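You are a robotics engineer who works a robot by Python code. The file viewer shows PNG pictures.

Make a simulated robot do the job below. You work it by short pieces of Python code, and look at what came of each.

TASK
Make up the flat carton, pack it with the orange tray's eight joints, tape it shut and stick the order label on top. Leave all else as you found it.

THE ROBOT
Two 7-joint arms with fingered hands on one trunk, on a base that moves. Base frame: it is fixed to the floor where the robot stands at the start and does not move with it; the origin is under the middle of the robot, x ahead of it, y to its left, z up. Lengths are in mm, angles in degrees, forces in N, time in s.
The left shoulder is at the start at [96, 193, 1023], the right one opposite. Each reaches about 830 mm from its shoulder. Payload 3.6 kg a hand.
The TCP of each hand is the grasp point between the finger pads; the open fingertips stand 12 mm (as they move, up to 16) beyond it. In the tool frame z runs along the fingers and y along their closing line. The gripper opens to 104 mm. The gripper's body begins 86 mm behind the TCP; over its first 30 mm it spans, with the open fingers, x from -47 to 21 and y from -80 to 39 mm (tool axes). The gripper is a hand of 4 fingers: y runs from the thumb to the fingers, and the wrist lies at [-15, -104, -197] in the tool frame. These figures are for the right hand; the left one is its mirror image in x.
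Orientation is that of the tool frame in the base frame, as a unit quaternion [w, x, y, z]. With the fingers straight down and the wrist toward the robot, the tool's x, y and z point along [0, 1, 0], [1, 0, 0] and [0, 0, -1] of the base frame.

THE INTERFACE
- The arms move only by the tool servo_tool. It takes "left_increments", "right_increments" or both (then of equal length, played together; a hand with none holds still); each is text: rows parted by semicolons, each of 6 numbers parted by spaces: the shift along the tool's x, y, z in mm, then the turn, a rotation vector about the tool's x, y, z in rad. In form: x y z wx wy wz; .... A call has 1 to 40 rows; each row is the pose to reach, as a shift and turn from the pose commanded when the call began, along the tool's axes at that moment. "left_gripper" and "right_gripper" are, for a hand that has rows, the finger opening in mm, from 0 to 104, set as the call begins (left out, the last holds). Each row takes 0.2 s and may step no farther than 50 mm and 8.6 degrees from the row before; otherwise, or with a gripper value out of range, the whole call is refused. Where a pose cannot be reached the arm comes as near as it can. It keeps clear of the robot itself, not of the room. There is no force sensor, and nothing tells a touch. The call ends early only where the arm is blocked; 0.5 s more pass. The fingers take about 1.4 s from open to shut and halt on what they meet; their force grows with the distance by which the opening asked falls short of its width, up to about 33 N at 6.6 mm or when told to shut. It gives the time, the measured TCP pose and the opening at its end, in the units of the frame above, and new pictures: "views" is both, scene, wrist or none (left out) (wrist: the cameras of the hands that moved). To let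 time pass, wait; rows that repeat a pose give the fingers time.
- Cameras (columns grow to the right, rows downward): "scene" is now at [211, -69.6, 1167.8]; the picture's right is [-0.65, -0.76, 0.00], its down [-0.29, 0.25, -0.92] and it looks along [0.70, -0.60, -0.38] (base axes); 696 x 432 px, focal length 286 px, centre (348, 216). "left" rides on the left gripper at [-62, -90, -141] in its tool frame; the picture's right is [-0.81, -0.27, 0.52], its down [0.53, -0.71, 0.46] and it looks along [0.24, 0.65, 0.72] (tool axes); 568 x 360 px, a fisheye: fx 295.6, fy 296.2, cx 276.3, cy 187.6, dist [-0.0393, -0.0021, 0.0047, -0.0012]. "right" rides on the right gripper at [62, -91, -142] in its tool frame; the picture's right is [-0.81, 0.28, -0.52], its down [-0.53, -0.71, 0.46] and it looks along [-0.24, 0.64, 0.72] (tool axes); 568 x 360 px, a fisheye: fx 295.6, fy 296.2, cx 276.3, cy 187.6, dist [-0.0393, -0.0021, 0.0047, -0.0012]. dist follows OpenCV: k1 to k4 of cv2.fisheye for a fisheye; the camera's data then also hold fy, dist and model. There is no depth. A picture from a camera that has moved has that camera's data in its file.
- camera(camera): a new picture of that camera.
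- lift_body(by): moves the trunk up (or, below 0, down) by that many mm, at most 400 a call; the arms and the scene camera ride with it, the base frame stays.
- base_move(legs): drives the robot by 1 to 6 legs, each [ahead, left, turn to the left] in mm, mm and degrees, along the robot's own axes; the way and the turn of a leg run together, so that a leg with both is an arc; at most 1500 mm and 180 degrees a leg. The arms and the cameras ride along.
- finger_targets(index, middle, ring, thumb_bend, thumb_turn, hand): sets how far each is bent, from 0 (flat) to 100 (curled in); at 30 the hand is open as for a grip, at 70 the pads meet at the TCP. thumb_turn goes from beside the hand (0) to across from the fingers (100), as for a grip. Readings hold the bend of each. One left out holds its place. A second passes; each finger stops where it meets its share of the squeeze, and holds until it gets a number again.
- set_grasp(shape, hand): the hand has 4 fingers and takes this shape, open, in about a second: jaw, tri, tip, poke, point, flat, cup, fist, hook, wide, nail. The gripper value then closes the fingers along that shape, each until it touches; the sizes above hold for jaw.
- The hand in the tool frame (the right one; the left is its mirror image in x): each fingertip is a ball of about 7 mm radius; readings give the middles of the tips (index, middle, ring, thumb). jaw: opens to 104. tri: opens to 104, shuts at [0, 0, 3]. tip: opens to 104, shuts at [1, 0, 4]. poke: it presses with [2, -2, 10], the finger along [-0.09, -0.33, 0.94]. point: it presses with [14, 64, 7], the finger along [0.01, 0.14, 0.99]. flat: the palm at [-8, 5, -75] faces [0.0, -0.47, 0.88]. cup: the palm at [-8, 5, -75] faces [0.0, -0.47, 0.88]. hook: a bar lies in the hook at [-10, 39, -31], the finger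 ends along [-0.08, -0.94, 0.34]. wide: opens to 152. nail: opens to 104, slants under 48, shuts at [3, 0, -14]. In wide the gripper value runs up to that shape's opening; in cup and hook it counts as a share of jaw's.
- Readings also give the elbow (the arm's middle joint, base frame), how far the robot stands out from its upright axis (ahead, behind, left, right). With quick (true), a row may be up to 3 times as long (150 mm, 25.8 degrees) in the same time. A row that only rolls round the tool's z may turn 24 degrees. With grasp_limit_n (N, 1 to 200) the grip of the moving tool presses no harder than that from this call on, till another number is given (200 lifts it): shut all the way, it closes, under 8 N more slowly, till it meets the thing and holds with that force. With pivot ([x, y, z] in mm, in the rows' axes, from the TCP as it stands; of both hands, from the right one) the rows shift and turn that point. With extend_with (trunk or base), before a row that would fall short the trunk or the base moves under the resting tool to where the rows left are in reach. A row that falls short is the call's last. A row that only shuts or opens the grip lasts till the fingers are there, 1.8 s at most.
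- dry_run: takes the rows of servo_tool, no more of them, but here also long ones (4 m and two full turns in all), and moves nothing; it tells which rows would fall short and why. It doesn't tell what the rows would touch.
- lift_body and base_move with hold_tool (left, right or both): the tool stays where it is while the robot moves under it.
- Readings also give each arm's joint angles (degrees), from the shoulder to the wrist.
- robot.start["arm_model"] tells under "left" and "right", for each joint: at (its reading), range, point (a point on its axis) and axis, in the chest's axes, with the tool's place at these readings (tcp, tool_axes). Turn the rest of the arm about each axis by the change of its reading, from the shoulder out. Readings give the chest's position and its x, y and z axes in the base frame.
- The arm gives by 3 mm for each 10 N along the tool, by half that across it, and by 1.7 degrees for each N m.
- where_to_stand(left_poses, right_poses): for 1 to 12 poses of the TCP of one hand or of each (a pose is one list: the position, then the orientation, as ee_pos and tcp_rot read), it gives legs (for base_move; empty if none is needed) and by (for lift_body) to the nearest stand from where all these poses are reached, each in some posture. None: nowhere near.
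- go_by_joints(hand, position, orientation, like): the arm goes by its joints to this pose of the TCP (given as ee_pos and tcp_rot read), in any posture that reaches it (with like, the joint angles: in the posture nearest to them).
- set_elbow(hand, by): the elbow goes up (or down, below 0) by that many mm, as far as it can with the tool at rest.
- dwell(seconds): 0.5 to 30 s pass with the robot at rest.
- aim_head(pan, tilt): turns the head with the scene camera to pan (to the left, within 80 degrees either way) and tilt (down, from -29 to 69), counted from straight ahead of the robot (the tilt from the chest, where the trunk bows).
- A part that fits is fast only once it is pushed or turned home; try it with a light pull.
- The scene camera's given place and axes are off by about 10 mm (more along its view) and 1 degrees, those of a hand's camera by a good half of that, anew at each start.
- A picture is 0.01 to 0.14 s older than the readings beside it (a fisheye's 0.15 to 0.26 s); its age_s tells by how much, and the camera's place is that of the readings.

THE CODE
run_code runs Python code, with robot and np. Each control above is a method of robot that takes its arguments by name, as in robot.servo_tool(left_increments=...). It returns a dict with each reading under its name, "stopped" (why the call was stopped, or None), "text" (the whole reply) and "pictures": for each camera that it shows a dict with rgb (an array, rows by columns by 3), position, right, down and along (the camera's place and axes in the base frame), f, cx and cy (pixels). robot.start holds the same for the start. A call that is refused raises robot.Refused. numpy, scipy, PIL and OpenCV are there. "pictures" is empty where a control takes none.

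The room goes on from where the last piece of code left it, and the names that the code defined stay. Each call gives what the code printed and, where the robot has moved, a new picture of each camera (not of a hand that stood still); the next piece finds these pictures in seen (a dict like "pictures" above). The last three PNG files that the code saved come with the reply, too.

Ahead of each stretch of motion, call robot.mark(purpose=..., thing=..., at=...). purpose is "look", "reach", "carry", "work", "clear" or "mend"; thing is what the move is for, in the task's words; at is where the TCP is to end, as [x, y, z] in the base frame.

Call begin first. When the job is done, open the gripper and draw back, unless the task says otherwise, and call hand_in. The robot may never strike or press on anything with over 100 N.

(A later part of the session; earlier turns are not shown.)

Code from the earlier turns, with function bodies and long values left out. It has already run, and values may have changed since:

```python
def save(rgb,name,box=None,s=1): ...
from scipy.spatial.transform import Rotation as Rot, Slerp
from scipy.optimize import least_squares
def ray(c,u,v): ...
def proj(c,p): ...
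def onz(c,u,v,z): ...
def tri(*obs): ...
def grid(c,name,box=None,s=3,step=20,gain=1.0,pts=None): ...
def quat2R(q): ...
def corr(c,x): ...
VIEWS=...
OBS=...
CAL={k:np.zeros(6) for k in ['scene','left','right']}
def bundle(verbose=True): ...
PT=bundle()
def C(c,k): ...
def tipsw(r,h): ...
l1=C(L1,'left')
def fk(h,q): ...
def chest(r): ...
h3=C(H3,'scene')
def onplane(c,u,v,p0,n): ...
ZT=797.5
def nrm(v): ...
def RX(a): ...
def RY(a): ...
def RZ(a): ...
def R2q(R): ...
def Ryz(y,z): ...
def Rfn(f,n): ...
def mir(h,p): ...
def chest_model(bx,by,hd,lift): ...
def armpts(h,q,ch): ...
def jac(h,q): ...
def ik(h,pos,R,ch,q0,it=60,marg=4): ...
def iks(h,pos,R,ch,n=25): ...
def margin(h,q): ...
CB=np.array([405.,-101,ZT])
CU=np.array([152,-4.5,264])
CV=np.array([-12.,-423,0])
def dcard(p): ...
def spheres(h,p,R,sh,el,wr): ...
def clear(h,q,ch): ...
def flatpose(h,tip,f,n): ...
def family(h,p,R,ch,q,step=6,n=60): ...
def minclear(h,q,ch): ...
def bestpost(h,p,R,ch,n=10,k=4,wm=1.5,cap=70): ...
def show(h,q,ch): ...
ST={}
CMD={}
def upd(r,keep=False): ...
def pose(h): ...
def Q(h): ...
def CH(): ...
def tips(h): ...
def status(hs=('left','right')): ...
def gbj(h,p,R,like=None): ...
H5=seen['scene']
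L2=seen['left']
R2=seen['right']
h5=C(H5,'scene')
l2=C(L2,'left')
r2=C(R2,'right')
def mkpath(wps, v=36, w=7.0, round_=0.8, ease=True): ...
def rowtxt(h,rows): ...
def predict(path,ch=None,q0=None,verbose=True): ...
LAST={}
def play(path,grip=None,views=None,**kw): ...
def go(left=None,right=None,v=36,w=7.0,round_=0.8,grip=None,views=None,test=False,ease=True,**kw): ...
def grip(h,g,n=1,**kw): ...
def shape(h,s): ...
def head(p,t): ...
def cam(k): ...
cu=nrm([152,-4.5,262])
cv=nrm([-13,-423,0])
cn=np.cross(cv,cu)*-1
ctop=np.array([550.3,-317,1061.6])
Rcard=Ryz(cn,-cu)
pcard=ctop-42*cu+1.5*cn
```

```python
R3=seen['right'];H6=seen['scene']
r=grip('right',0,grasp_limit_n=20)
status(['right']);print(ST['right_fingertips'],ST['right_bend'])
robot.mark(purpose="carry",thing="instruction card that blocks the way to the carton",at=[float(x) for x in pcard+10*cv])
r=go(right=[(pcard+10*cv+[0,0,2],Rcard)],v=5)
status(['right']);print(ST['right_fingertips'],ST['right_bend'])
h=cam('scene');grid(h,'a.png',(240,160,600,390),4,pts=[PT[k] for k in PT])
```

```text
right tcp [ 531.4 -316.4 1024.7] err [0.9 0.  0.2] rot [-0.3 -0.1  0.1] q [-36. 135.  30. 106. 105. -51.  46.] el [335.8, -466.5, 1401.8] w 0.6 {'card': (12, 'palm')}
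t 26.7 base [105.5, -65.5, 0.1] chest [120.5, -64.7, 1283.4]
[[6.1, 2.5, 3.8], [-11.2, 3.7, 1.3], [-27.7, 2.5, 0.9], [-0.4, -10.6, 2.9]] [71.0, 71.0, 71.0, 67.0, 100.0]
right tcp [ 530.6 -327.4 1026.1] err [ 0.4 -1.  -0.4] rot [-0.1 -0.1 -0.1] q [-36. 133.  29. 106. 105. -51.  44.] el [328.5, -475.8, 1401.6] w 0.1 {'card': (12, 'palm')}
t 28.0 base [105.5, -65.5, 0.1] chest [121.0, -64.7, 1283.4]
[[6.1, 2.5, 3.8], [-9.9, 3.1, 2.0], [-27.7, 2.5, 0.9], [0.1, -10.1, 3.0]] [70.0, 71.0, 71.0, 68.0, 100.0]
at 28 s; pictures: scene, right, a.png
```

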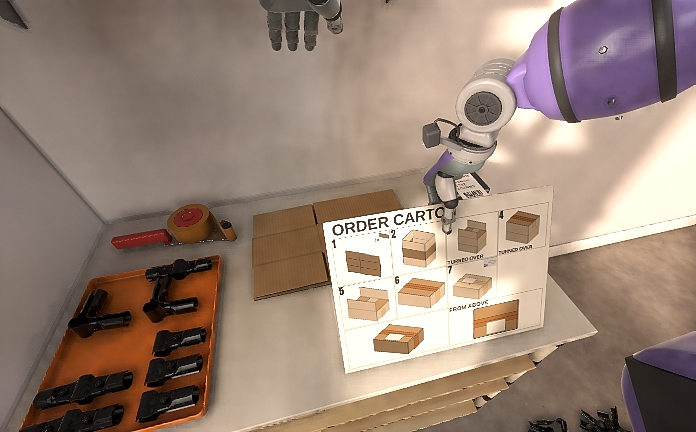

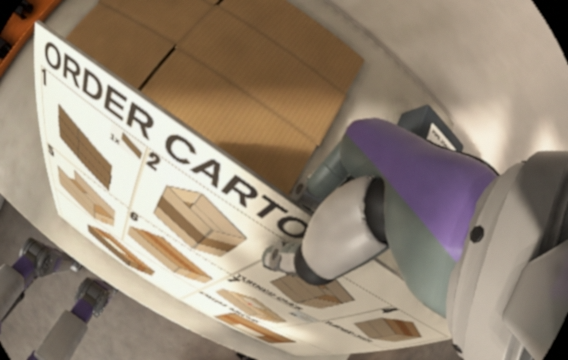

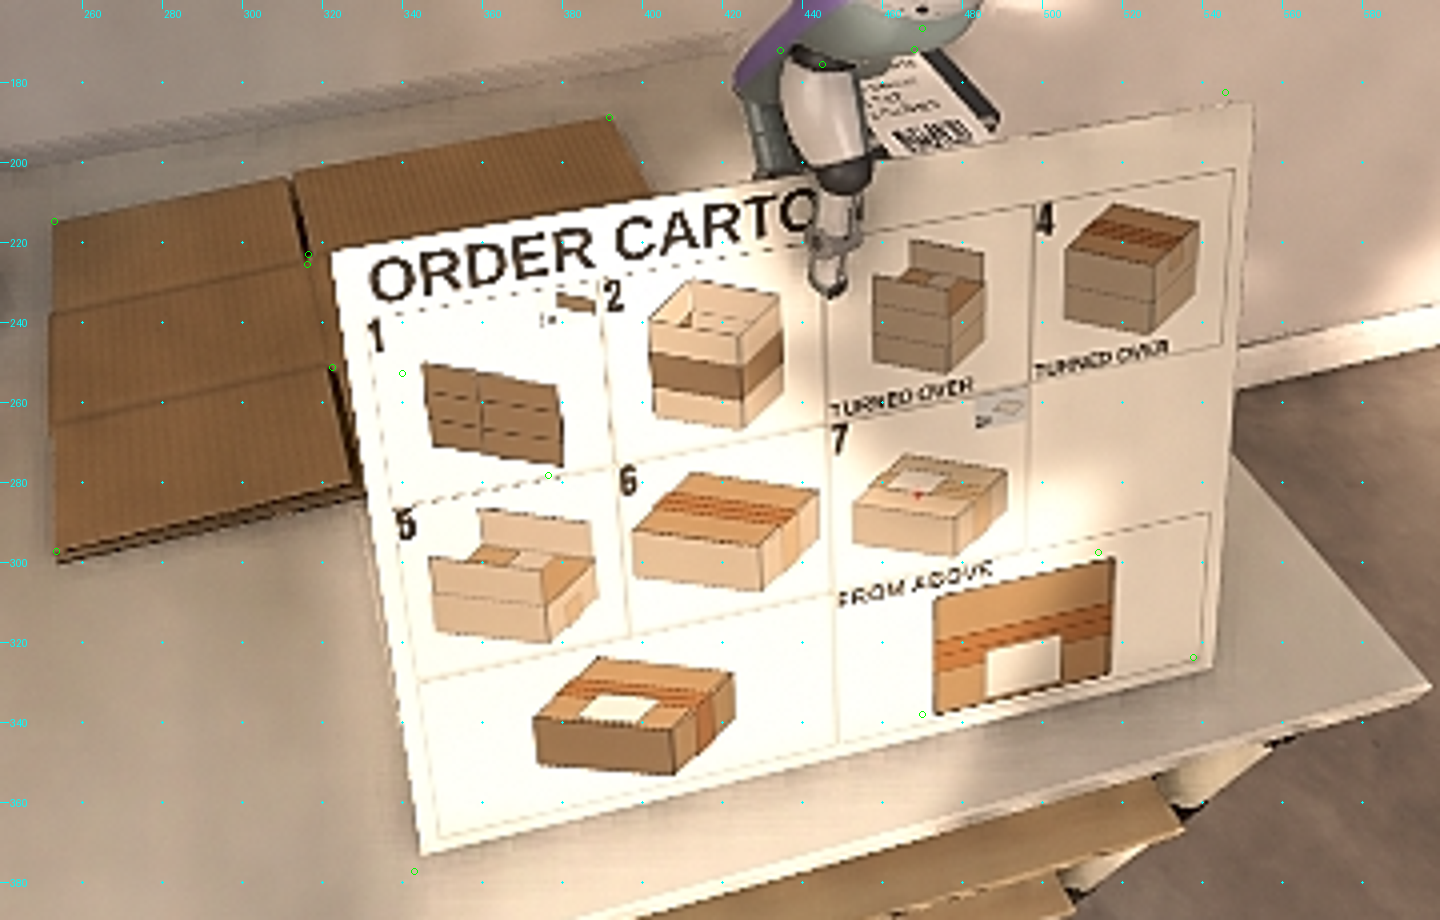

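```python
print('label',tri((l1,492,103),(l2,505,146.8),(r2,251.5,201)),tri((l1,510.25,90.5),(l2,526,130),(r2,278.5,219.5)),tri((l2,473.5,111.3),(r2,268,168.7),(h5,445,175.5)),tri((l2,494.5,98),(r2,292,185),(h5,467.5,172)))
print('disp front bottom',onz(l2,488,158.3,ZT),onz(r2,238,199,ZT),onz(r2,275,224,ZT))
robot.mark(purpose="carry",thing="instruction card that blocks the way to the carton",at=[482,-600,1025])
p0=CMD['right'][0]
r=go(right=[(p0+[-15,-15,45],Rcard)],v=14,grip={'right':0},grasp_limit_n=200)
status(['right']);print(ST['right_fingertips'],ST['right_bend'])
```

```text
label (array([ 713.9, -522.1,  871. ]), [1.3, 1.3, 0.5]) (array([ 714.9, -602.7,  864.6]), [1.1, 1.7, 0.8]) (array([ 833. , -529.2,  869.4]), [2.4, 2.9, 0.9]) (array([ 831.2, -605.7,  868. ]), [1.6, 1.0, 0.7])
disp front bottom [ 750.4 -505.6  797.5] [ 750.8 -505.4  797.5] [ 745.5 -623.5  797.5]
right tcp [ 513.3 -341.4 1070.8] err [-1.9  0.  -0.7] rot [-0.2 -0.2  0.1] q [-26. 129.  28. 109. 107. -58.  41.] el [296.0, -491.2, 1413.5] w 0.1 {'card': (50, 'palm')}
t 29.5 base [105.5, -65.5, 0.1] chest [120.9, -64.8, 1283.4]
[[6.1, 2.5, 3.8], [-10.0, 2.0, 1.0], [-26.7, 0.5, -1.9], [0.6, -10.0, 2.8]] [70.0, 72.0, 72.0, 68.0, 100.0]
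at 30 s; pictures: scene, right
```

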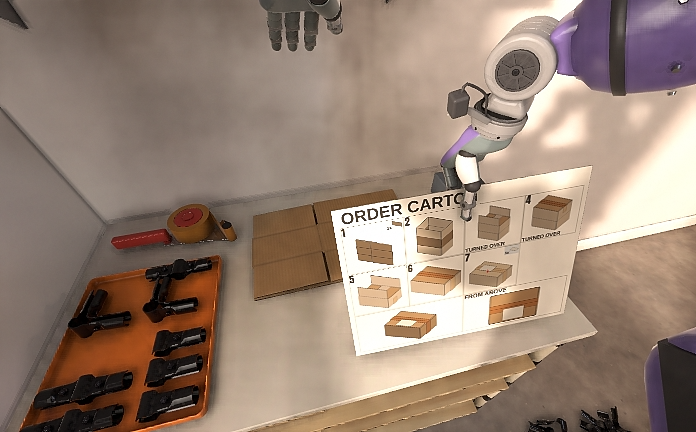

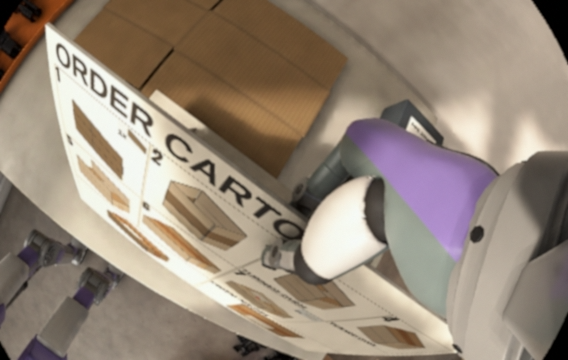

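```python
def fitrigid(model,obs,p0,R0):
    def res(x):
        R=Rot.from_rotvec(x[3:]).as_matrix()@R0
        return np.concatenate([proj(c,x[:3]+R@model[n])-uv for c,n,uv in obs])
    s=least_squares(res,np.r_[p0,0,0,0]);return s.x[:3],Rot.from_rotvec(s.x[3:]).as_matrix()@R0,np.sqrt(np.mean(s.fun**2))
CARD={k:PT[k]-pcard for k in('TL','TR','BL','BR')};CARD['BL'][2]=CARD['BR'][2]=799.5-pcard[2]
CARD['KL']=np.array([599,-108,799])-pcard;CARD['KR']=np.array([587,-530,799])-pcard
def fitcard(c,uvs,p0,R0):
    p,R,e=fitrigid(CARD,[(c,k,uv) for k,uv in uvs.items()],p0,R0)
    print('card',p,np.degrees(Rot.from_matrix(R).as_rotvec()),round(e,2));print({k:np.round(p+R@v) .tolist() for k,v in CARD.items()});return p,R
hh=C(seen['scene'],'scene')
fitcard(hh,dict(TL=(331,210),TR=(591.5,166),BL=(356,355.5),BR=(564,310)),pcard,np.eye(3))
z=pcard[2]+48
wpc=[([475,-420,z],RZ(-50)@Rcard),([465,-510,z],RZ(-90)@Rcard),([468,-598,z],RZ(-90)@Rcard)]
CB0,CU0,CV0=CB.copy(),CU.copy(),CV.copy()
_=go(right=wpc,v=22,w=5,test=True)
```

```text
card [ 513.9 -341.2 1068.4] [-4.1 -6.9 -4. ] 0.86
{'TL': [552.0, -131.0, 1094.0], 'TR': [507.0, -550.0, 1121.0], 'BL': [432.0, -136.0, 816.0], 'BR': [391.0, -556.0, 843.0], 'KL': [623.0, -155.0, 840.0], 'KR': [581.0, -574.0, 866.0]}
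pred right 25 rows err 0.4 marg 18 q [ 10. 109. -12.  89. 103. -73.  89.] {'card': (49, 'palm', 1)}
dry: every row is in reach
right fingertips at the last pose, as now bent (base frame): [[473.0, -598.0, 1068.0], [457.0, -599.0, 1071.0], [440.0, -597.0, 1074.0], [469.0, -588.0, 1075.0]]
at 30 s; pictures: scene
```

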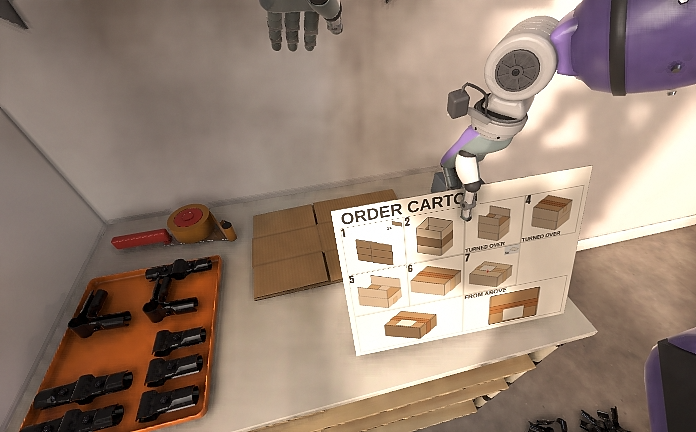

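```python
r=go(right=wpc,v=22,w=5)
status(['right']);print(ST['right_fingertips'],ST['right_bend'])
hh=head(-40,50)
grid(hh,'a.png',None,2,step=40)
```

```text
right tcp [ 466.5 -597.  1071.5] err [-1.5  1.  -1. ] rot [ 0.1  0.1 -0. ] q [ 12. 107. -12.  89. 101. -75.  89.] el [172.3, -556.2, 1357.2] w 0.1 {}
t 34.9 base [105.5, -65.5, 0.1] chest [121.8, -64.1, 1281.7]
[[6.1, 2.5, 3.8], [-11.0, 2.2, 2.3], [-27.6, 1.2, 0.3], [1.3, -8.7, 3.3]] [70.0, 72.0, 72.0, 69.0, 100.0]
at 36 s; pictures: scene, right, a.png
```

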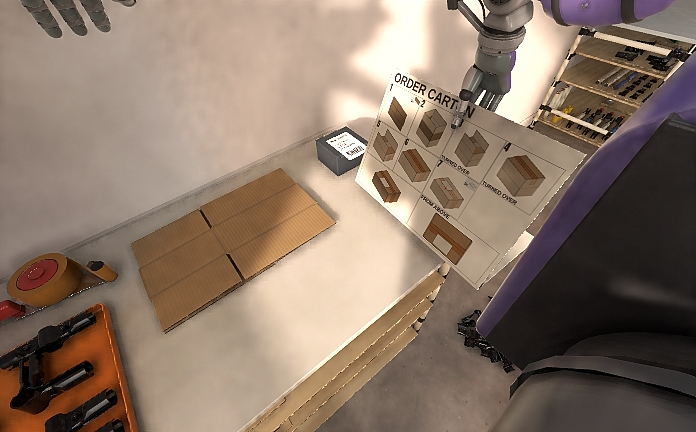

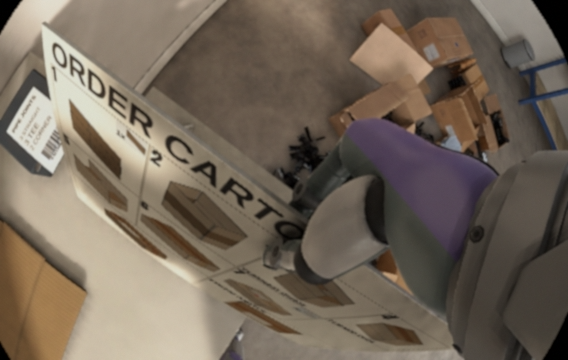

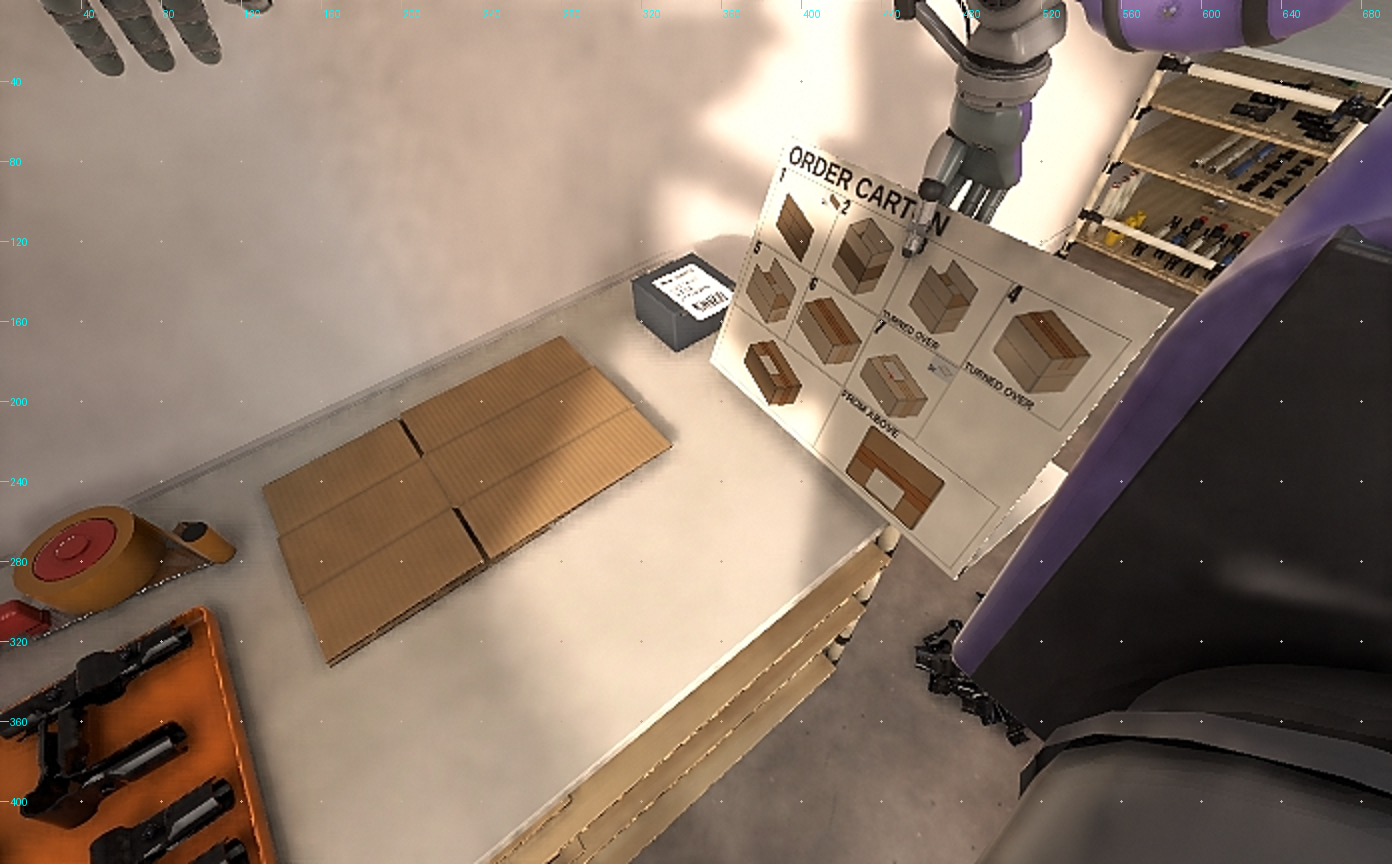

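```python
H7=hh
pc,Rc=fitcard(hh,dict(TL=(396,68),TR=(586,154.5),BL=(354.5,180),BR=(477,288)),CMD['right'][0],RZ(-90))
print(np.degrees(Rot.from_matrix(Rc@RZ(90)).as_rotvec()))
R4=C(seen['right'],'right')
print('right edge',onz(R4,138,100,ZT),onz(R4,30,57,ZT))
```

```text
card [ 468.5 -604.1 1065.7] [ -5.8  -2.4 -93.3] 0.09
{'TL': [678.0, -640.0, 1097.0], 'TR': [258.0, -601.0, 1112.0], 'BL': [681.0, -512.0, 823.0], 'BR': [260.0, -477.0, 837.0], 'KL': [663.0, -705.0, 840.0], 'KR': [243.0, -668.0, 854.0]}
[-5.2  2.2 -3.3]
right edge [ 680.9 -683.9  797.5] [ 935.3 -648.4  797.5]
at 36 s; pictures: none, as the robot has not moved
```

```python
Rp=RZ(-90)@Rcard
robot.mark(purpose="carry",thing="instruction card that blocks the way to the carton",at=[472,-596,1027])
r=go(right=[([472,-575,1046],Rp),([472,-596,1027],Rp)],v=10,round_=0.5)
status(['right']);print(ST['right_fingertips'],ST['right_bend'])
hh=cam('scene');grid(hh,'a.png',(330,50,610,310),4)
```

```text
right tcp [ 471.3 -595.9 1027.4] err [-0.7  0.1  0.4] rot [ 0.1 -0.2  0. ] q [  4. 103.  -7.  89.  97. -71.  91.] el [180.5, -560.6, 1334.6] w 0.1 {}
t 38.5 base [105.5, -65.5, 0.1] chest [121.7, -64.0, 1281.8]
[[6.1, 2.5, 3.8], [-10.8, 2.7, 1.8], [-27.8, 1.9, 0.0], [0.1, -8.8, 1.8]] [70.0, 72.0, 71.0, 68.0, 100.0]
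at 38 s; pictures: scene, right, a.png
```

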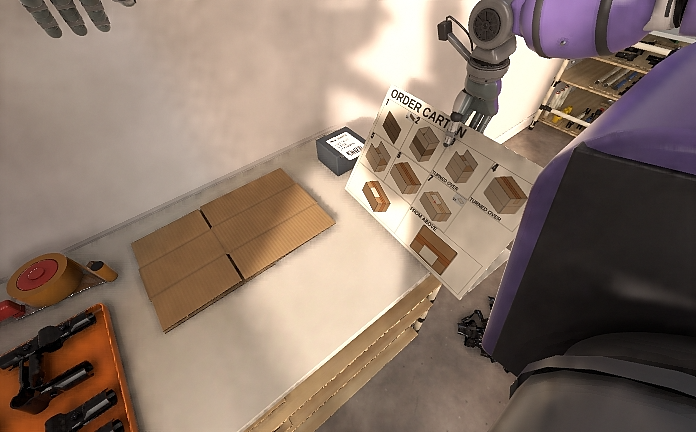

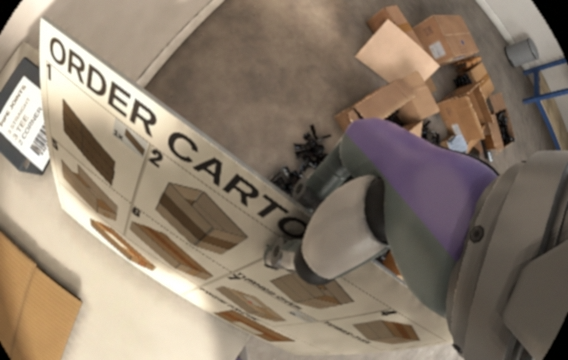

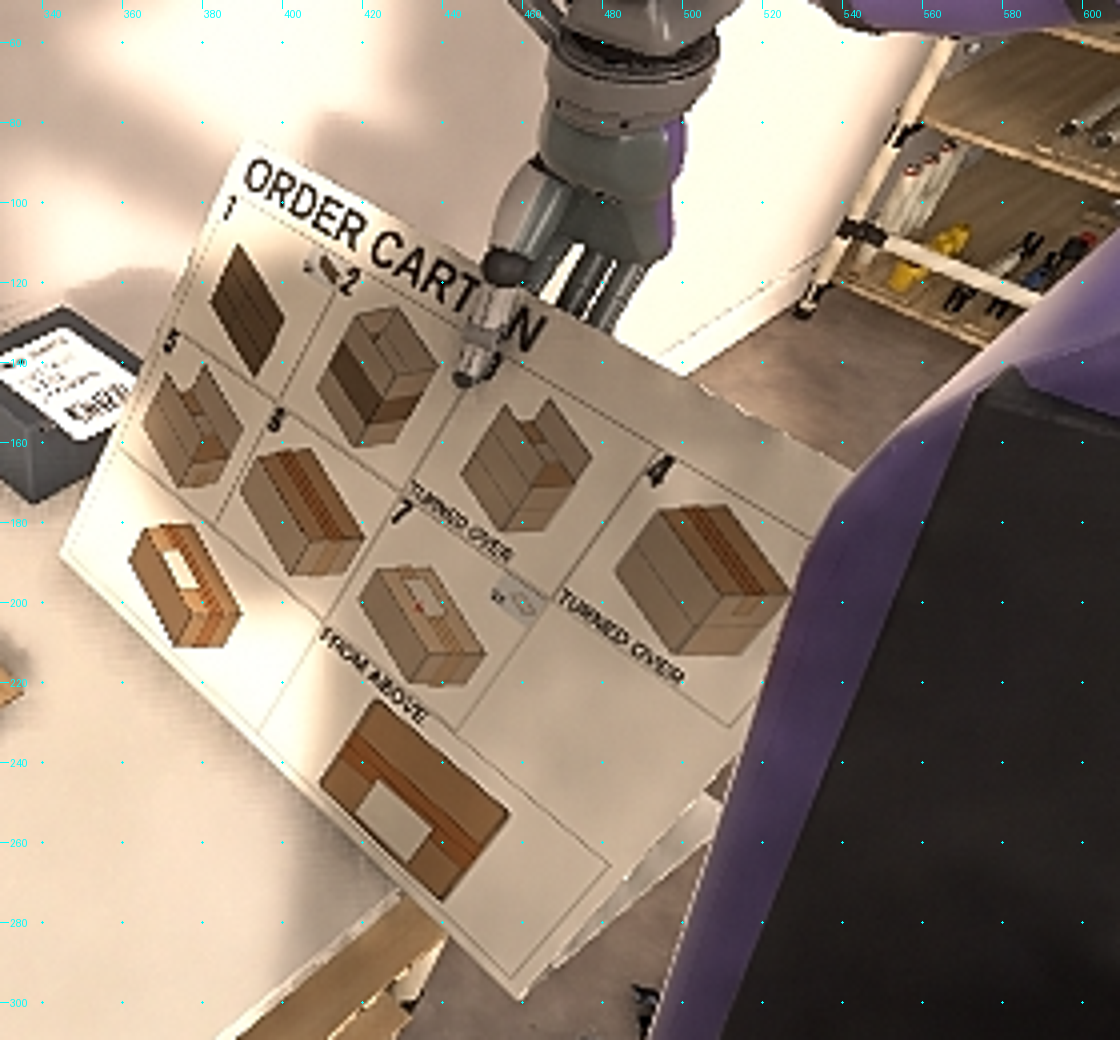

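```python
for k in('p1a','p1b','fa','fb'): CARD[k]=PT[k]-pcard
pc,Rc=fitcard(hh,dict(TL=(390,84),BL=(344,187.5),BR=(458.7,299),p1a=(388.7,110),p1b=(393,143.3),fa=(456.5,253),fb=(409,244.5)),CMD['right'][0],RZ(-90))
tilt=np.degrees(np.arccos(Rc[2,2]));print(tilt)
if tilt<3:
    robot.mark(purpose="clear",thing="instruction card")
    r=grip('right',56);status(['right'])
```

```text
card [ 473.6 -593.6 1025.5] [ -0.9  -1.4 -92.9] 0.49
{'TL': [682.0, -630.0, 1064.0], 'TR': [261.0, -595.0, 1062.0], 'BL': [696.0, -485.0, 799.0], 'BR': [274.0, -454.0, 796.0], 'KL': [679.0, -678.0, 803.0], 'KR': [259.0, -645.0, 800.0], 'p1a': [654.0, -601.0, 1017.0], 'p1b': [600.0, -567.0, 963.0], 'fa': [333.0, -493.0, 868.0], 'fb': [432.0, -470.0, 807.0]}
1.5029635365725533
right tcp [ 471.3 -596.1 1027. ] err [-0.7 -0.1  0. ] rot [ 0.1 -0.  -0. ] q [  3. 103.  -7.  89.  97. -71.  91.] el [183.0, -560.2, 1335.4] w 55.5 {}
t 40.2 base [105.5, -65.5, 0.1] chest [121.7, -63.9, 1281.7]
at 40 s; pictures: scene, right
```

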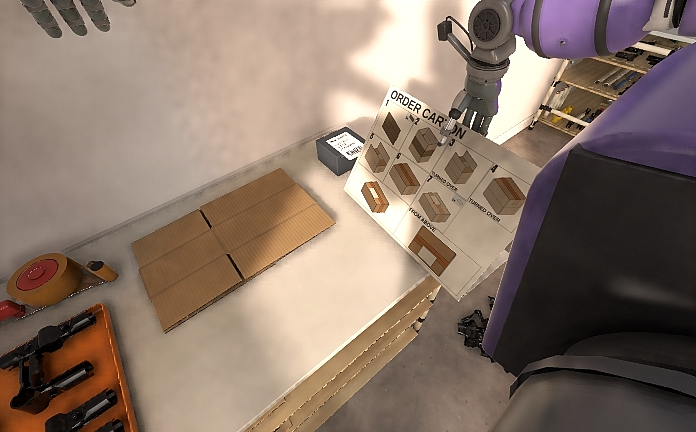

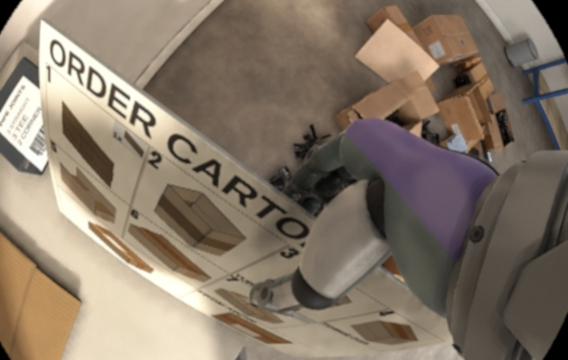

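```python
CB=np.array([696.,-485,ZT]);CU=np.array([-14.,-145,265]);CV=np.array([-422.,31,0]);PARK=(CMD['right'][0].copy(),Rp.copy())
grid(H7,'a.png',(120,160,345,340),6,gain=1.2)
r3=C(R3,'right');grid(r3,'b.png',(50,0,390,200),4,gain=1.3)
```

```text
at 40 s; pictures: a.png, b.png
```

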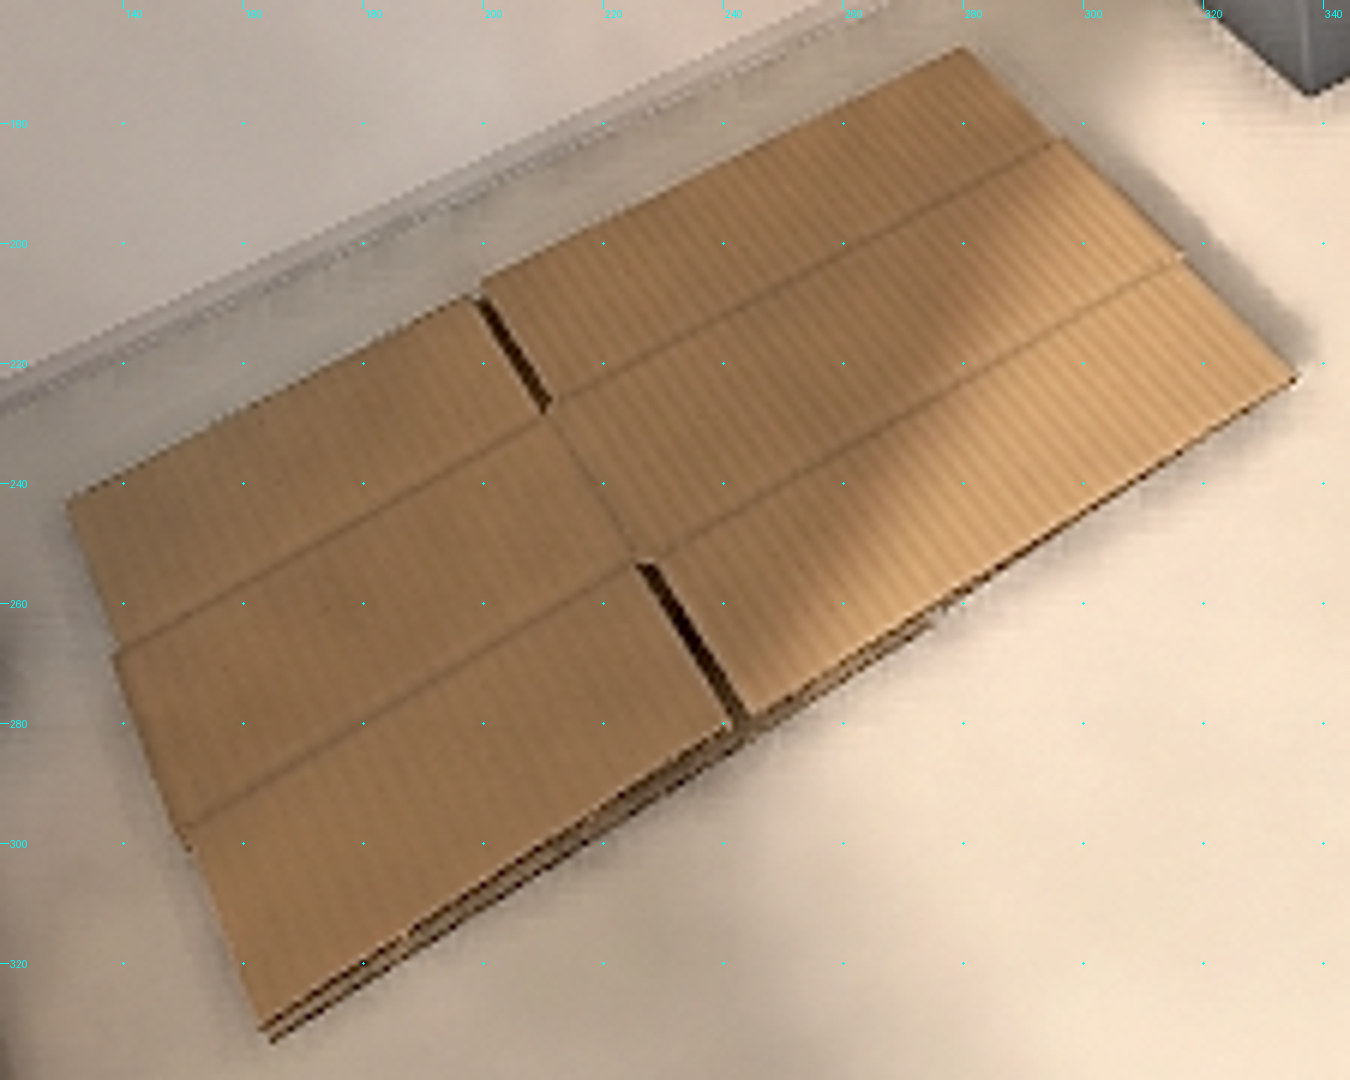

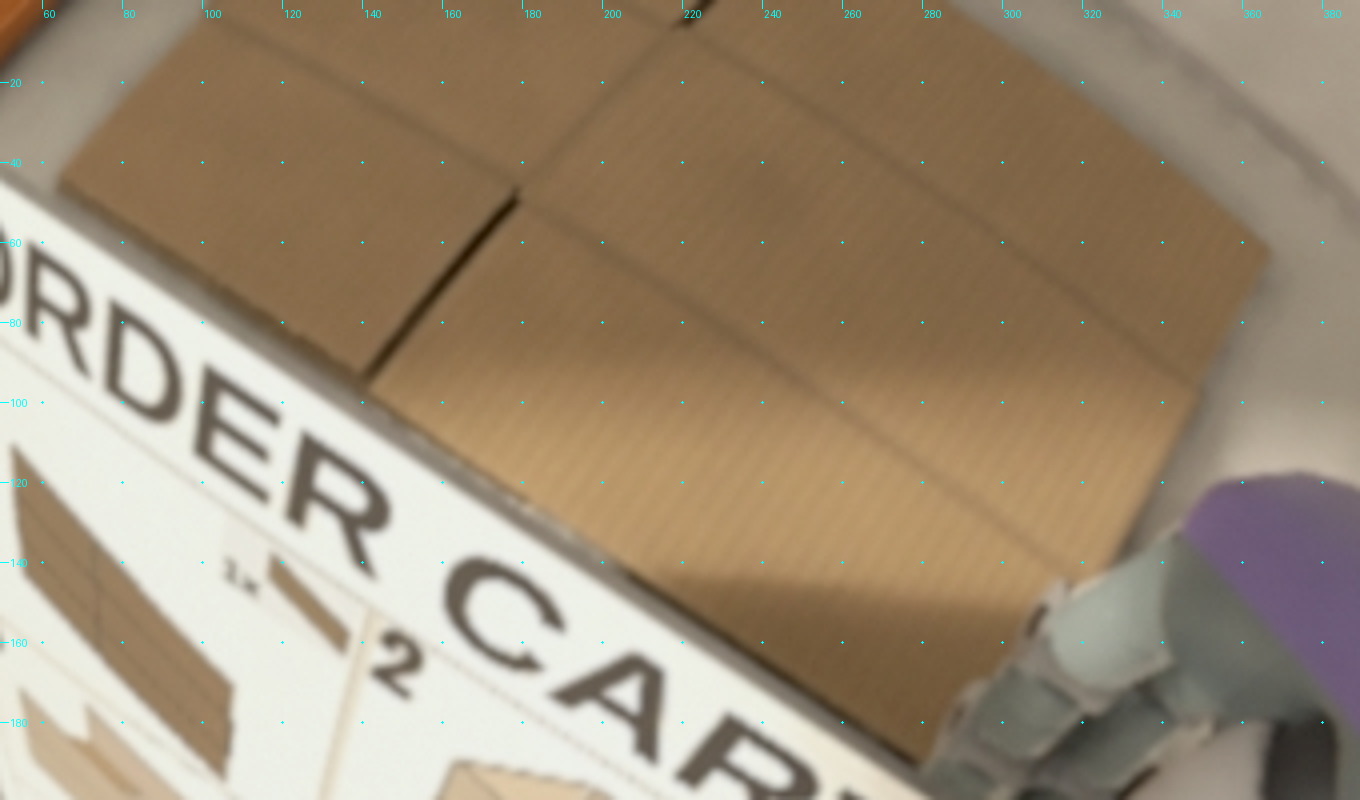

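```python
def px(X,Y,box,s): return (X/s+box[0]-.5,Y/s+box[1]-.5)
def uncorr(c,k):
    x=CAL[k];M2=np.array([c['right'],c['down'],c['along']]).T;M=M2@Rot.from_rotvec(np.radians(x[3:6])).as_matrix().T
    d=dict(c);d['position']=c['position']-M@x[:3];d['right'],d['down'],d['along']=M.T;return d
VIEWS.update(H7=(uncorr(H7,'scene'),'scene'),R3=(R3,'right'),L2=(L2,'left'),H5=(H5,'scene'),R2=(R2,'right'))
b=(120,160);OBS['H7']={k:px(*v,b,6) for k,v in dict(nl=(259,1026),fl=(66,503),fr=(964,46),nr=(1297,375),sf=(549,411),sn=(644,560),An=(175,832),Af=(113,657),Cf=(1061,137),Cn=(1183,256)).items()}
b=(50,0);OBS['R3']={k:px(*v,b,4) for k,v in dict(nl=(58,181),fr=(1272,251),sf=(679,28),sn=(520,193),Cf=(1204,393)).items()}
b=(260,70);OBS['L2']={k:px(*v,b,4.5) for k,v in dict(nl=(215,1177),fl=(72,723),fr=(724,326),nr=(1015,748),sf=(392,704),sn=(471,868),An=(158,1017),Af=(107,865),Cf=(815,442),Cn=(927,596),dbr=(1052,90),dbl=(908,186),lbl=(963,188),lbr=(1058,131)).items()}
b=(240,160);OBS['H5']={k:px(*v,b,4) for k,v in dict(nl=(55,552),fl=(53,222),fr=(611,117),An=(49,428),Af=(48,318),TL=(307,268),TR=(1226,96),BL=(414,875),BR=(1196,658),dbl=(779,50),dbr=(924,29)).items()}
b=(0,40);OBS['R2']={k:px(*v,b,4) for k,v in dict(fl=(433,94),fr=(890,404),sf=(529,264),TL=(235,165),TR=(1108,783),BL=(98,712),BR=(747,1170),lbl=(1075,516),lbr=(1170,584)).items()}
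OBS['S0'].update(An=(74.5,375),Af=(77.7,337.3));OBS['H1'].update(An=(430,282.5),Af=(435.5,257.5))
PT=bundle()
d=lambda a,b:round(float(np.linalg.norm(PT[a]-PT[b])),1)
print('H',d('An','Af'),d('sn','sf'),d('Cn','Cf'),'W',d('An','sn'),d('Af','sf'),'L',d('sn','Cn'),d('sf','Cf'),'tot',d('nl','fl'),d('nr','fr'))
```

```text
{'scene': [-7.48, -4.71, -3.24, -0.08, -0.71, 1.13], 'left': [0.08, 2.64, -13.1, -0.32, 0.58, -0.31], 'right': [-3.06, -1.85, -12.31, -0.0, 0.09, -0.05]} rms 0.683136431135471 max 3.9334906166948733
Af [804.2  53.1 804.7]
An [711.5  55.7 803.6]
BL [ 403.  -102.   804.7]
BR [ 392.6 -521.4  802.3]
Cf [ 794.4 -388.   812.3]
Cn [ 689.7 -383.7  814.3]
TL [ 554.7 -106.3 1063.3]
TR [ 541.4 -527.1 1063.5]
dbl [ 851.6 -505.   873.4]
dbr [ 851.4 -627.6  868. ]
fa [ 431.7 -462.1  872.7]
fb [ 401.5 -364.5  812.7]
fl [896.7  46.2 804.4]
fr [ 885.2 -388.6  810.3]
lbl [ 830.3 -528.3  871.1]
lbr [ 826.  -603.8  871.4]
nl [618.4  54.1 806. ]
nr [ 601.5 -377.9  814.5]
p1a [ 525.9 -136.2 1018. ]
p1b [ 494.2 -191.4  965.1]
sf [ 800.5 -127.8  812.7]
sn [ 700.7 -124.5  812. ]
H 92.7 99.8 104.7 W 180.8 181.1 L 259.4 260.3 tot 278.4 283.9
at 40 s; pictures: none, as the robot has not moved
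```

```python
ZT=799.
def fp(h,tip,tilt,lean,yaw=-1.9):
    s=1 if h=='right' else -1
    Rm=RZ(yaw)@RX(s*lean)@RY(-tilt)
    return flatpose(h,tip,Rm@[0,0,-1],Rm@[0,s,0])
pR,RR=fp('right',[753,-408,812],22,15);pL,RL=fp('left',[769,76,812],22,25)
up=np.array([0,0,1.])
pu=PARK[0]+RZ(-90)@cu*85
wr=[(pu,Rp),(np.array([560,-500,1150]),Slerp([0,1],Rot.from_matrix([Rp,RR]))(.5).as_matrix()),(pR+up*170,RR)]
sl=Slerp([0,1],Rot.from_matrix([CMD['left'][1],RL]))
wl=[(CMD['left'][0]*(1-t)+t*(pL+up*170),sl(t).as_matrix()) for t in(.15,.6,1)]
path=go(left=wl,right=wr,test=True);qq=predict(path,verbose=False)
ch=chest_model(107,-65,0,150)
for h,p,R in(('right',pR,RR),('left',pL,RL)):
    q,e=ik(h,p+up*70,R,ch,qq[h]);q,e=ik(h,p,R,ch,q);print(e);show(h,q,ch)
    print([np.round(p+R@np.array(t)).tolist() for t in np.array([mir(h,x) for x in [[10.9,93.2,-21.4],[-11.1,105.9,-19.8],[-32.9,98,-24.2],[39.3,57.2,-46.6]]])])
```

```text
pred left 19 rows err 0.3 marg 20 q [ 81.  37. -59.  61. -69.  60. -86.] {'shelf': (59, 'cam', 11)}
pred right 19 rows err 6.7 marg 1 q [-65. 132.  52.  51. 163. -57.  65.] {'card': (22, 'palm', 0)}
dry: right hand would fall short: row 19 (row 19: joint 1, 5 at its end (1 is at the shoulder); short by 7.0 mm and 1.0 degrees; another posture of the arm reaches the last pose; with extend_with the robot looks for a place from which the rows are in reach)
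left fingertips at the last pose, as now bent (base frame): [[787.0, 79.0, 1001.0], [770.0, 76.0, 982.0], [746.0, 76.0, 982.0], [798.0, 106.0, 1047.0]]
right fingertips at the last pose, as now bent (base frame): [[750.0, -370.0, 1048.0], [735.0, -367.0, 1042.0], [718.0, -369.0, 1037.0], [722.0, -351.0, 1112.0]]
15.088974559063741
    right [-62. 127.  53.  60. 160. -47.  63.] el [ 374. -489. 1174.] marg 4 {'card': (37, 'fore'), 'table': (94, 'palm')}
[[769.0, -409.0, 832.0], [753.0, -408.0, 812.0], [729.0, -407.0, 812.0], [778.0, -428.0, 880.0]]
0.1987626823510224
    left [ 80.  38. -58.  64. -70.  55. -90.] el [ 390.  303. 1044.] marg 60 {'table': (74, 'palm')}
[[785.0, 79.0, 832.0], [769.0, 76.0, 812.0], [745.0, 77.0, 812.0], [796.0, 105.0, 876.0]]
at 40 s; pictures: scene
```

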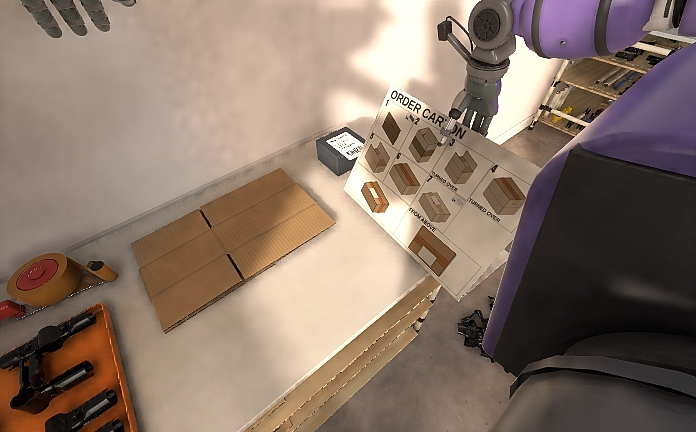

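```python
pR,RR=fp('right',[753,-408,812],22,6)
robot.mark(purpose="clear",thing="instruction card",at=[540,-480,1130])
Rh=Slerp([0,1],Rot.from_matrix([Rp,RR]))(.3).as_matrix()
sl=Slerp([0,1],Rot.from_matrix([CMD['left'][1],RL]))
wl=[(CMD['left'][0]*(1-t)+t*(pL+up*170)+np.array([-30,0,0])*(t<1),sl(t).as_matrix()) for t in(.3,1)]
r=go(left=wl,right=[(pu,Rp),(np.array([540,-480,1130]),Rh)])
status()
qg,e=ik('right',pR+up*170,RR,CH(),[81,37,-59,61,69,-60,86]);print(e);show('right',qg,CH())
def simj(h,qg):
    q0=Q(h)
    for t in np.linspace(0,1,7):
        q=q0*(1-t)+qg*t;print(np.round(armpts(h,q,CH())[0]),minclear(h,q,CH()),end=' | ')
    print()
simj('right',qg)
```

```text
left tcp [ 748.3   50.4 1082.7] err [ 1.5  0.  -2.3] rot [ 0.1 -0.2 -0.1] q [ 81.  37. -60.  59. -68.  60. -87.] el [386.2, 297.3, 1180.7] w 0.1 {}
right tcp [ 538.5 -479.4 1130.1] err [-1.5  0.6  0.1] rot [-0.2  0.3 -0.4] q [ -6. 114.  11.  93. 116. -72.  98.] el [215.3, -540.0, 1391.7] w 55.7 {}
t 44.3 base [105.5, -65.5, 0.1] chest [121.2, -63.5, 1283.3]
0.03426997153609437
    right [ 80.  46. -49.  55.  93. -75.  87.] el [ 358. -466. 1197.] marg 40 {}
[ 540. -479. 1130.] (116, 'palm') | [ 536. -543. 1125.] (80, 'palm') | [ 541. -569. 1095.] (41, 'palm') | [ 569. -556. 1058.] (-8, 'palm') | [ 619. -508. 1034.] (-1, 'palm') | [ 678. -434. 1037.] (62, 'palm') | [ 734. -349. 1071.] (127, 'cam') |
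at 44 s; pictures: scene, right, left
```

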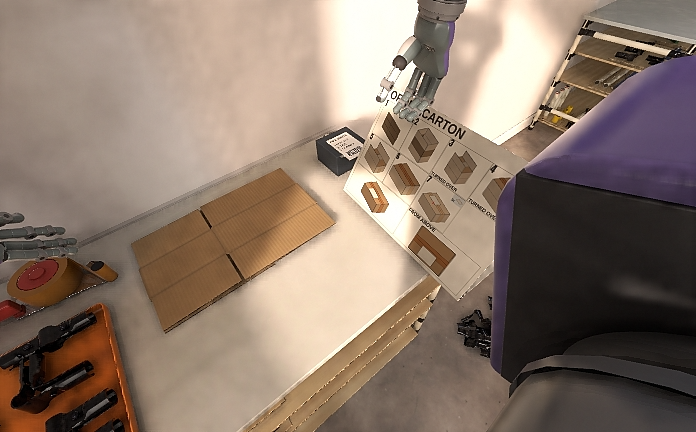

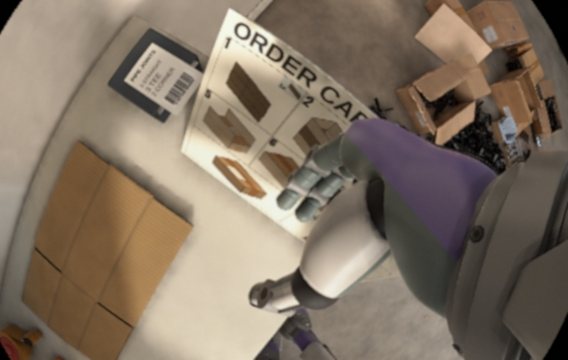

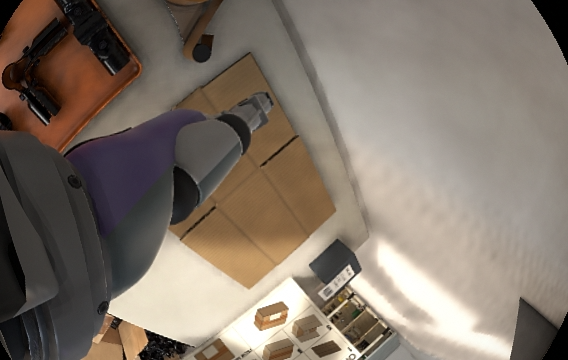

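```python
def simj2(h,q0,qg,ch=None):
    ch=ch or CH();w=(999,);ys=[]
    for t in np.linspace(0,1,11):
        q=q0*(1-t)+qg*t;p,R,*_=armpts(h,q,ch);c=minclear(h,q,ch);tipc=min(dcard(p+R@np.array(x))-10 for x in ST[h+'_fingertips']);w=min(w,c,(round(tipc),'tip'));ys.append(p)
    ys=np.array(ys);return w,np.round(ys.min(0)),np.round(ys.max(0))
for st,fr in (([540,-480,1130],.3),([560,-380,1150],.5),([600,-340,1160],.7),([640,-330,1130],.8)):
    Rs=Slerp([0,1],Rot.from_matrix([Rp,RR]))(fr).as_matrix()
    q0=predict(mkpath({'right':[(st,Rs)]}),verbose=False)['right']
    for dz in(170,240):
        qg,e=ik('right',pR+up*dz,RR,CH(),[81,37,-59,61,69,-60,86])
        print(st,dz,np.round(q0),np.round(qg),simj2('right',q0,qg))
```

```text
[540, -480, 1130] 170 [ -5. 114.  11.  93. 115. -71.  97.] [ 80.  46. -49.  55.  93. -75.  87.] ((-16, 'palm'), array([ 536., -569., 1032.]), array([ 734., -349., 1130.]))
[540, -480, 1130] 240 [ -5. 114.  11.  93. 115. -71.  97.] [ 87.  47. -48.  57.  93. -82.  92.] ((8, 'palm'), array([ 535., -565., 1073.]), array([ 734., -349., 1141.]))
[560, -380, 1150] 170 [ -9. 117.  18. 102. 121. -63. 107.] [ 80.  46. -49.  55.  93. -75.  87.] ((7, 'palm'), array([ 560., -540., 1048.]), array([ 734., -349., 1161.]))
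[560, -380, 1150] 240 [ -9. 117.  18. 102. 121. -63. 107.] [ 87.  47. -48.  57.  93. -82.  92.] ((35, 'palm'), array([ 560., -536., 1096.]), array([ 734., -349., 1167.]))
[600, -340, 1160] 170 [-19. 120.  26.  98. 128. -55. 104.] [ 80.  46. -49.  55.  93. -75.  87.] ((-1, 'palm'), array([ 586., -558., 1047.]), array([ 734., -340., 1179.]))
[600, -340, 1160] 240 [-19. 120.  26.  98. 128. -55. 104.] [ 87.  47. -48.  57.  93. -82.  92.] ((30, 'palm'), array([ 585., -552., 1097.]), array([ 734., -340., 1188.]))
[640, -330, 1130] 170 [-32. 123.  32.  90. 134. -49.  96.] [ 80.  46. -49.  55.  93. -75.  87.] ((-17, 'palm'), array([ 587., -591., 1033.]), array([ 734., -330., 1166.]))
[640, -330, 1130] 240 [-32. 123.  32.  90. 134. -49.  96.] [ 87.  47. -48.  57.  93. -82.  92.] ((9, 'palm'), array([ 587., -584., 1081.]), array([ 734., -330., 1176.]))
at 44 s; pictures: none, as the robot has not moved
```

```python
q0=Q('right');cands=[]
for st,fr in (([560,-400,1150],.4),([600,-370,1150],.6),([620,-360,1180],.7),([650,-350,1150],.85)):
    Rs=Slerp([0,1],Rot.from_matrix([Rp,RR]))(fr).as_matrix()
    qg,e=ik('right',st,Rs,CH(),[50,60,-25,80,90,-80,90])
    fam=family('right',np.array(st,float),Rs,CH(),qg,step=12,n=12)
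    best=max([(simj2('right',q0,q)[0][0],tuple(np.round(q))) for q in fam if 35<q[1]<72 and q[0]>10] or [(None,)])
    print(st,fr,best)
```

```text
[560, -400, 1150] 0.4 (82, (np.float64(70.0), np.float64(66.0), np.float64(-28.0), np.float64(99.0), np.float64(84.0), np.float64(-109.0), np.float64(115.0)))
[600, -370, 1150] 0.6 (76, (np.float64(71.0), np.float64(61.0), np.float64(-29.0), np.float64(94.0), np.float64(84.0), np.float64(-102.0), np.float64(113.0)))
[620, -360, 1180] 0.7 (78, (np.float64(76.0), np.float64(58.0), np.float64(-29.0), np.float64(90.0), np.float64(85.0), np.float64(-103.0), np.float64(112.0)))
[650, -350, 1150] 0.85 (60, (np.float64(71.0), np.float64(55.0), np.float64(-29.0), np.float64(85.0), np.float64(85.0), np.float64(-93.0), np.float64(107.0)))
at 44 s; pictures: none, as the robot has not moved
```

```python
robot.mark(purpose="reach",thing="flat carton's folded edges",at=[float(x) for x in pR])
Rs=Slerp([0,1],Rot.from_matrix([Rp,RR]))(.85).as_matrix()
gbj('right',[650,-350,1150],Rs,like=[71,55,-29,85,85,-93,107])
shape('right','flat')
r=upd(robot.lift_body(by=-100))
status()
path=go(left=[(pL+up*30,RL),(pL,RL)],right=[(pR+up*40,RR),(pR,RR)],v=[36,15],test=True)
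```

```text
left tcp [747.1  50.2 986.5] err [0. 0. 0.] rot [0. 0. 0.] q [ 85.  42. -49.  75. -78.  62. -77.] el [397.0, 321.5, 1048.1] w 0.1 {}
right tcp [ 650.5 -350.1 1050.4] err [0. 0. 0.] rot [0. 0. 0.] q [  74.   54.  -14.   94.   83. -101.  111.] el [331.5, -505.5, 1058.9] w 95.8 {'card': (26, 'fore')}
t 49.8 base [105.5, -65.5, 0.1] chest [159.8, -63.4, 1176.9]
pred left 9 rows err 0.2 marg 53 q [ 79.  39. -49.  69. -77.  58. -86.] {}
pred right 9 rows err 0.3 marg 15 q [ 71.  41. -19.  66.  75. -81.  87.] {'card': (27, 'fore', 0)}
dry: every row is in reach
left fingertips at the last pose, as now bent (base frame): [[786.0, 79.0, 830.0], [770.0, 76.0, 811.0], [746.0, 77.0, 811.0], [798.0, 106.0, 876.0]]
right fingertips at the last pose, as now bent (base frame): [[770.0, -411.0, 831.0], [753.0, -408.0, 812.0], [729.0, -408.0, 812.0], [779.0, -417.0, 883.0]]
at 50 s; pictures: scene, right, left
```

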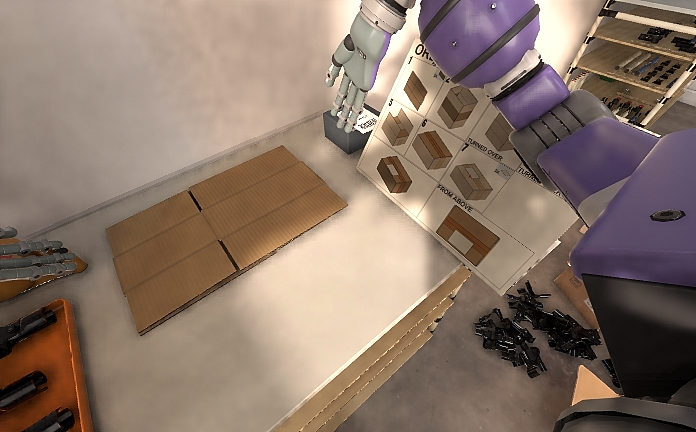

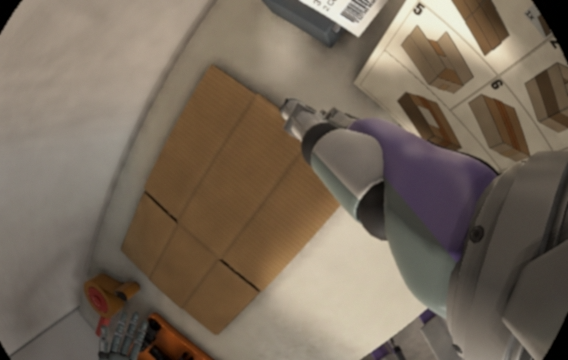

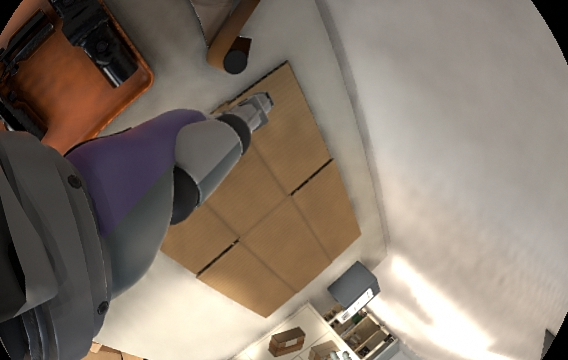

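```python
r=go(left=[(pL+up*30,RL),(pL,RL)],right=[(pR+up*40,RR),(pR,RR)],v=[36,15])
status();print(tips('left'),tips('right'))
hh=head(-10,48)
grid(hh,'a.png',(120,60,560,320),3,pts=list(tips('left'))+list(tips('right')))
```

```text
left tcp [747.6  50.1 913.1] err [ 0.8 -0.3 -1.9] rot [-0.1 -0.  -0.2] q [ 79.  39. -49.  69. -77.  58. -86.] el [391.3, 305.6, 1021.6] w 0.1 {}
right tcp [ 733.4 -348.1  899.5] err [-0.2  0.8 -1.3] rot [-0.1 -0.1  0.3] q [ 71.  41. -18.  66.  74. -82.  86.] el [361.7, -455.6, 1009.0] w 95.8 {'card': (49, 'fore')}
t 52.1 base [105.5, -65.5, 0.1] chest [160.0, -63.4, 1176.9]
[[787.   77.9 830.7]
 [770.1  75.6 810.2]
 [746.   76.8 809.7]
 [797.9 105.9 876. ]] [[ 770.1 -410.1  829.7]
 [ 754.  -406.8  810.8]
 [ 730.  -405.4  811.1]
 [ 779.3 -416.2  882.5]]
at 53 s; pictures: scene, right, left, a.png
```

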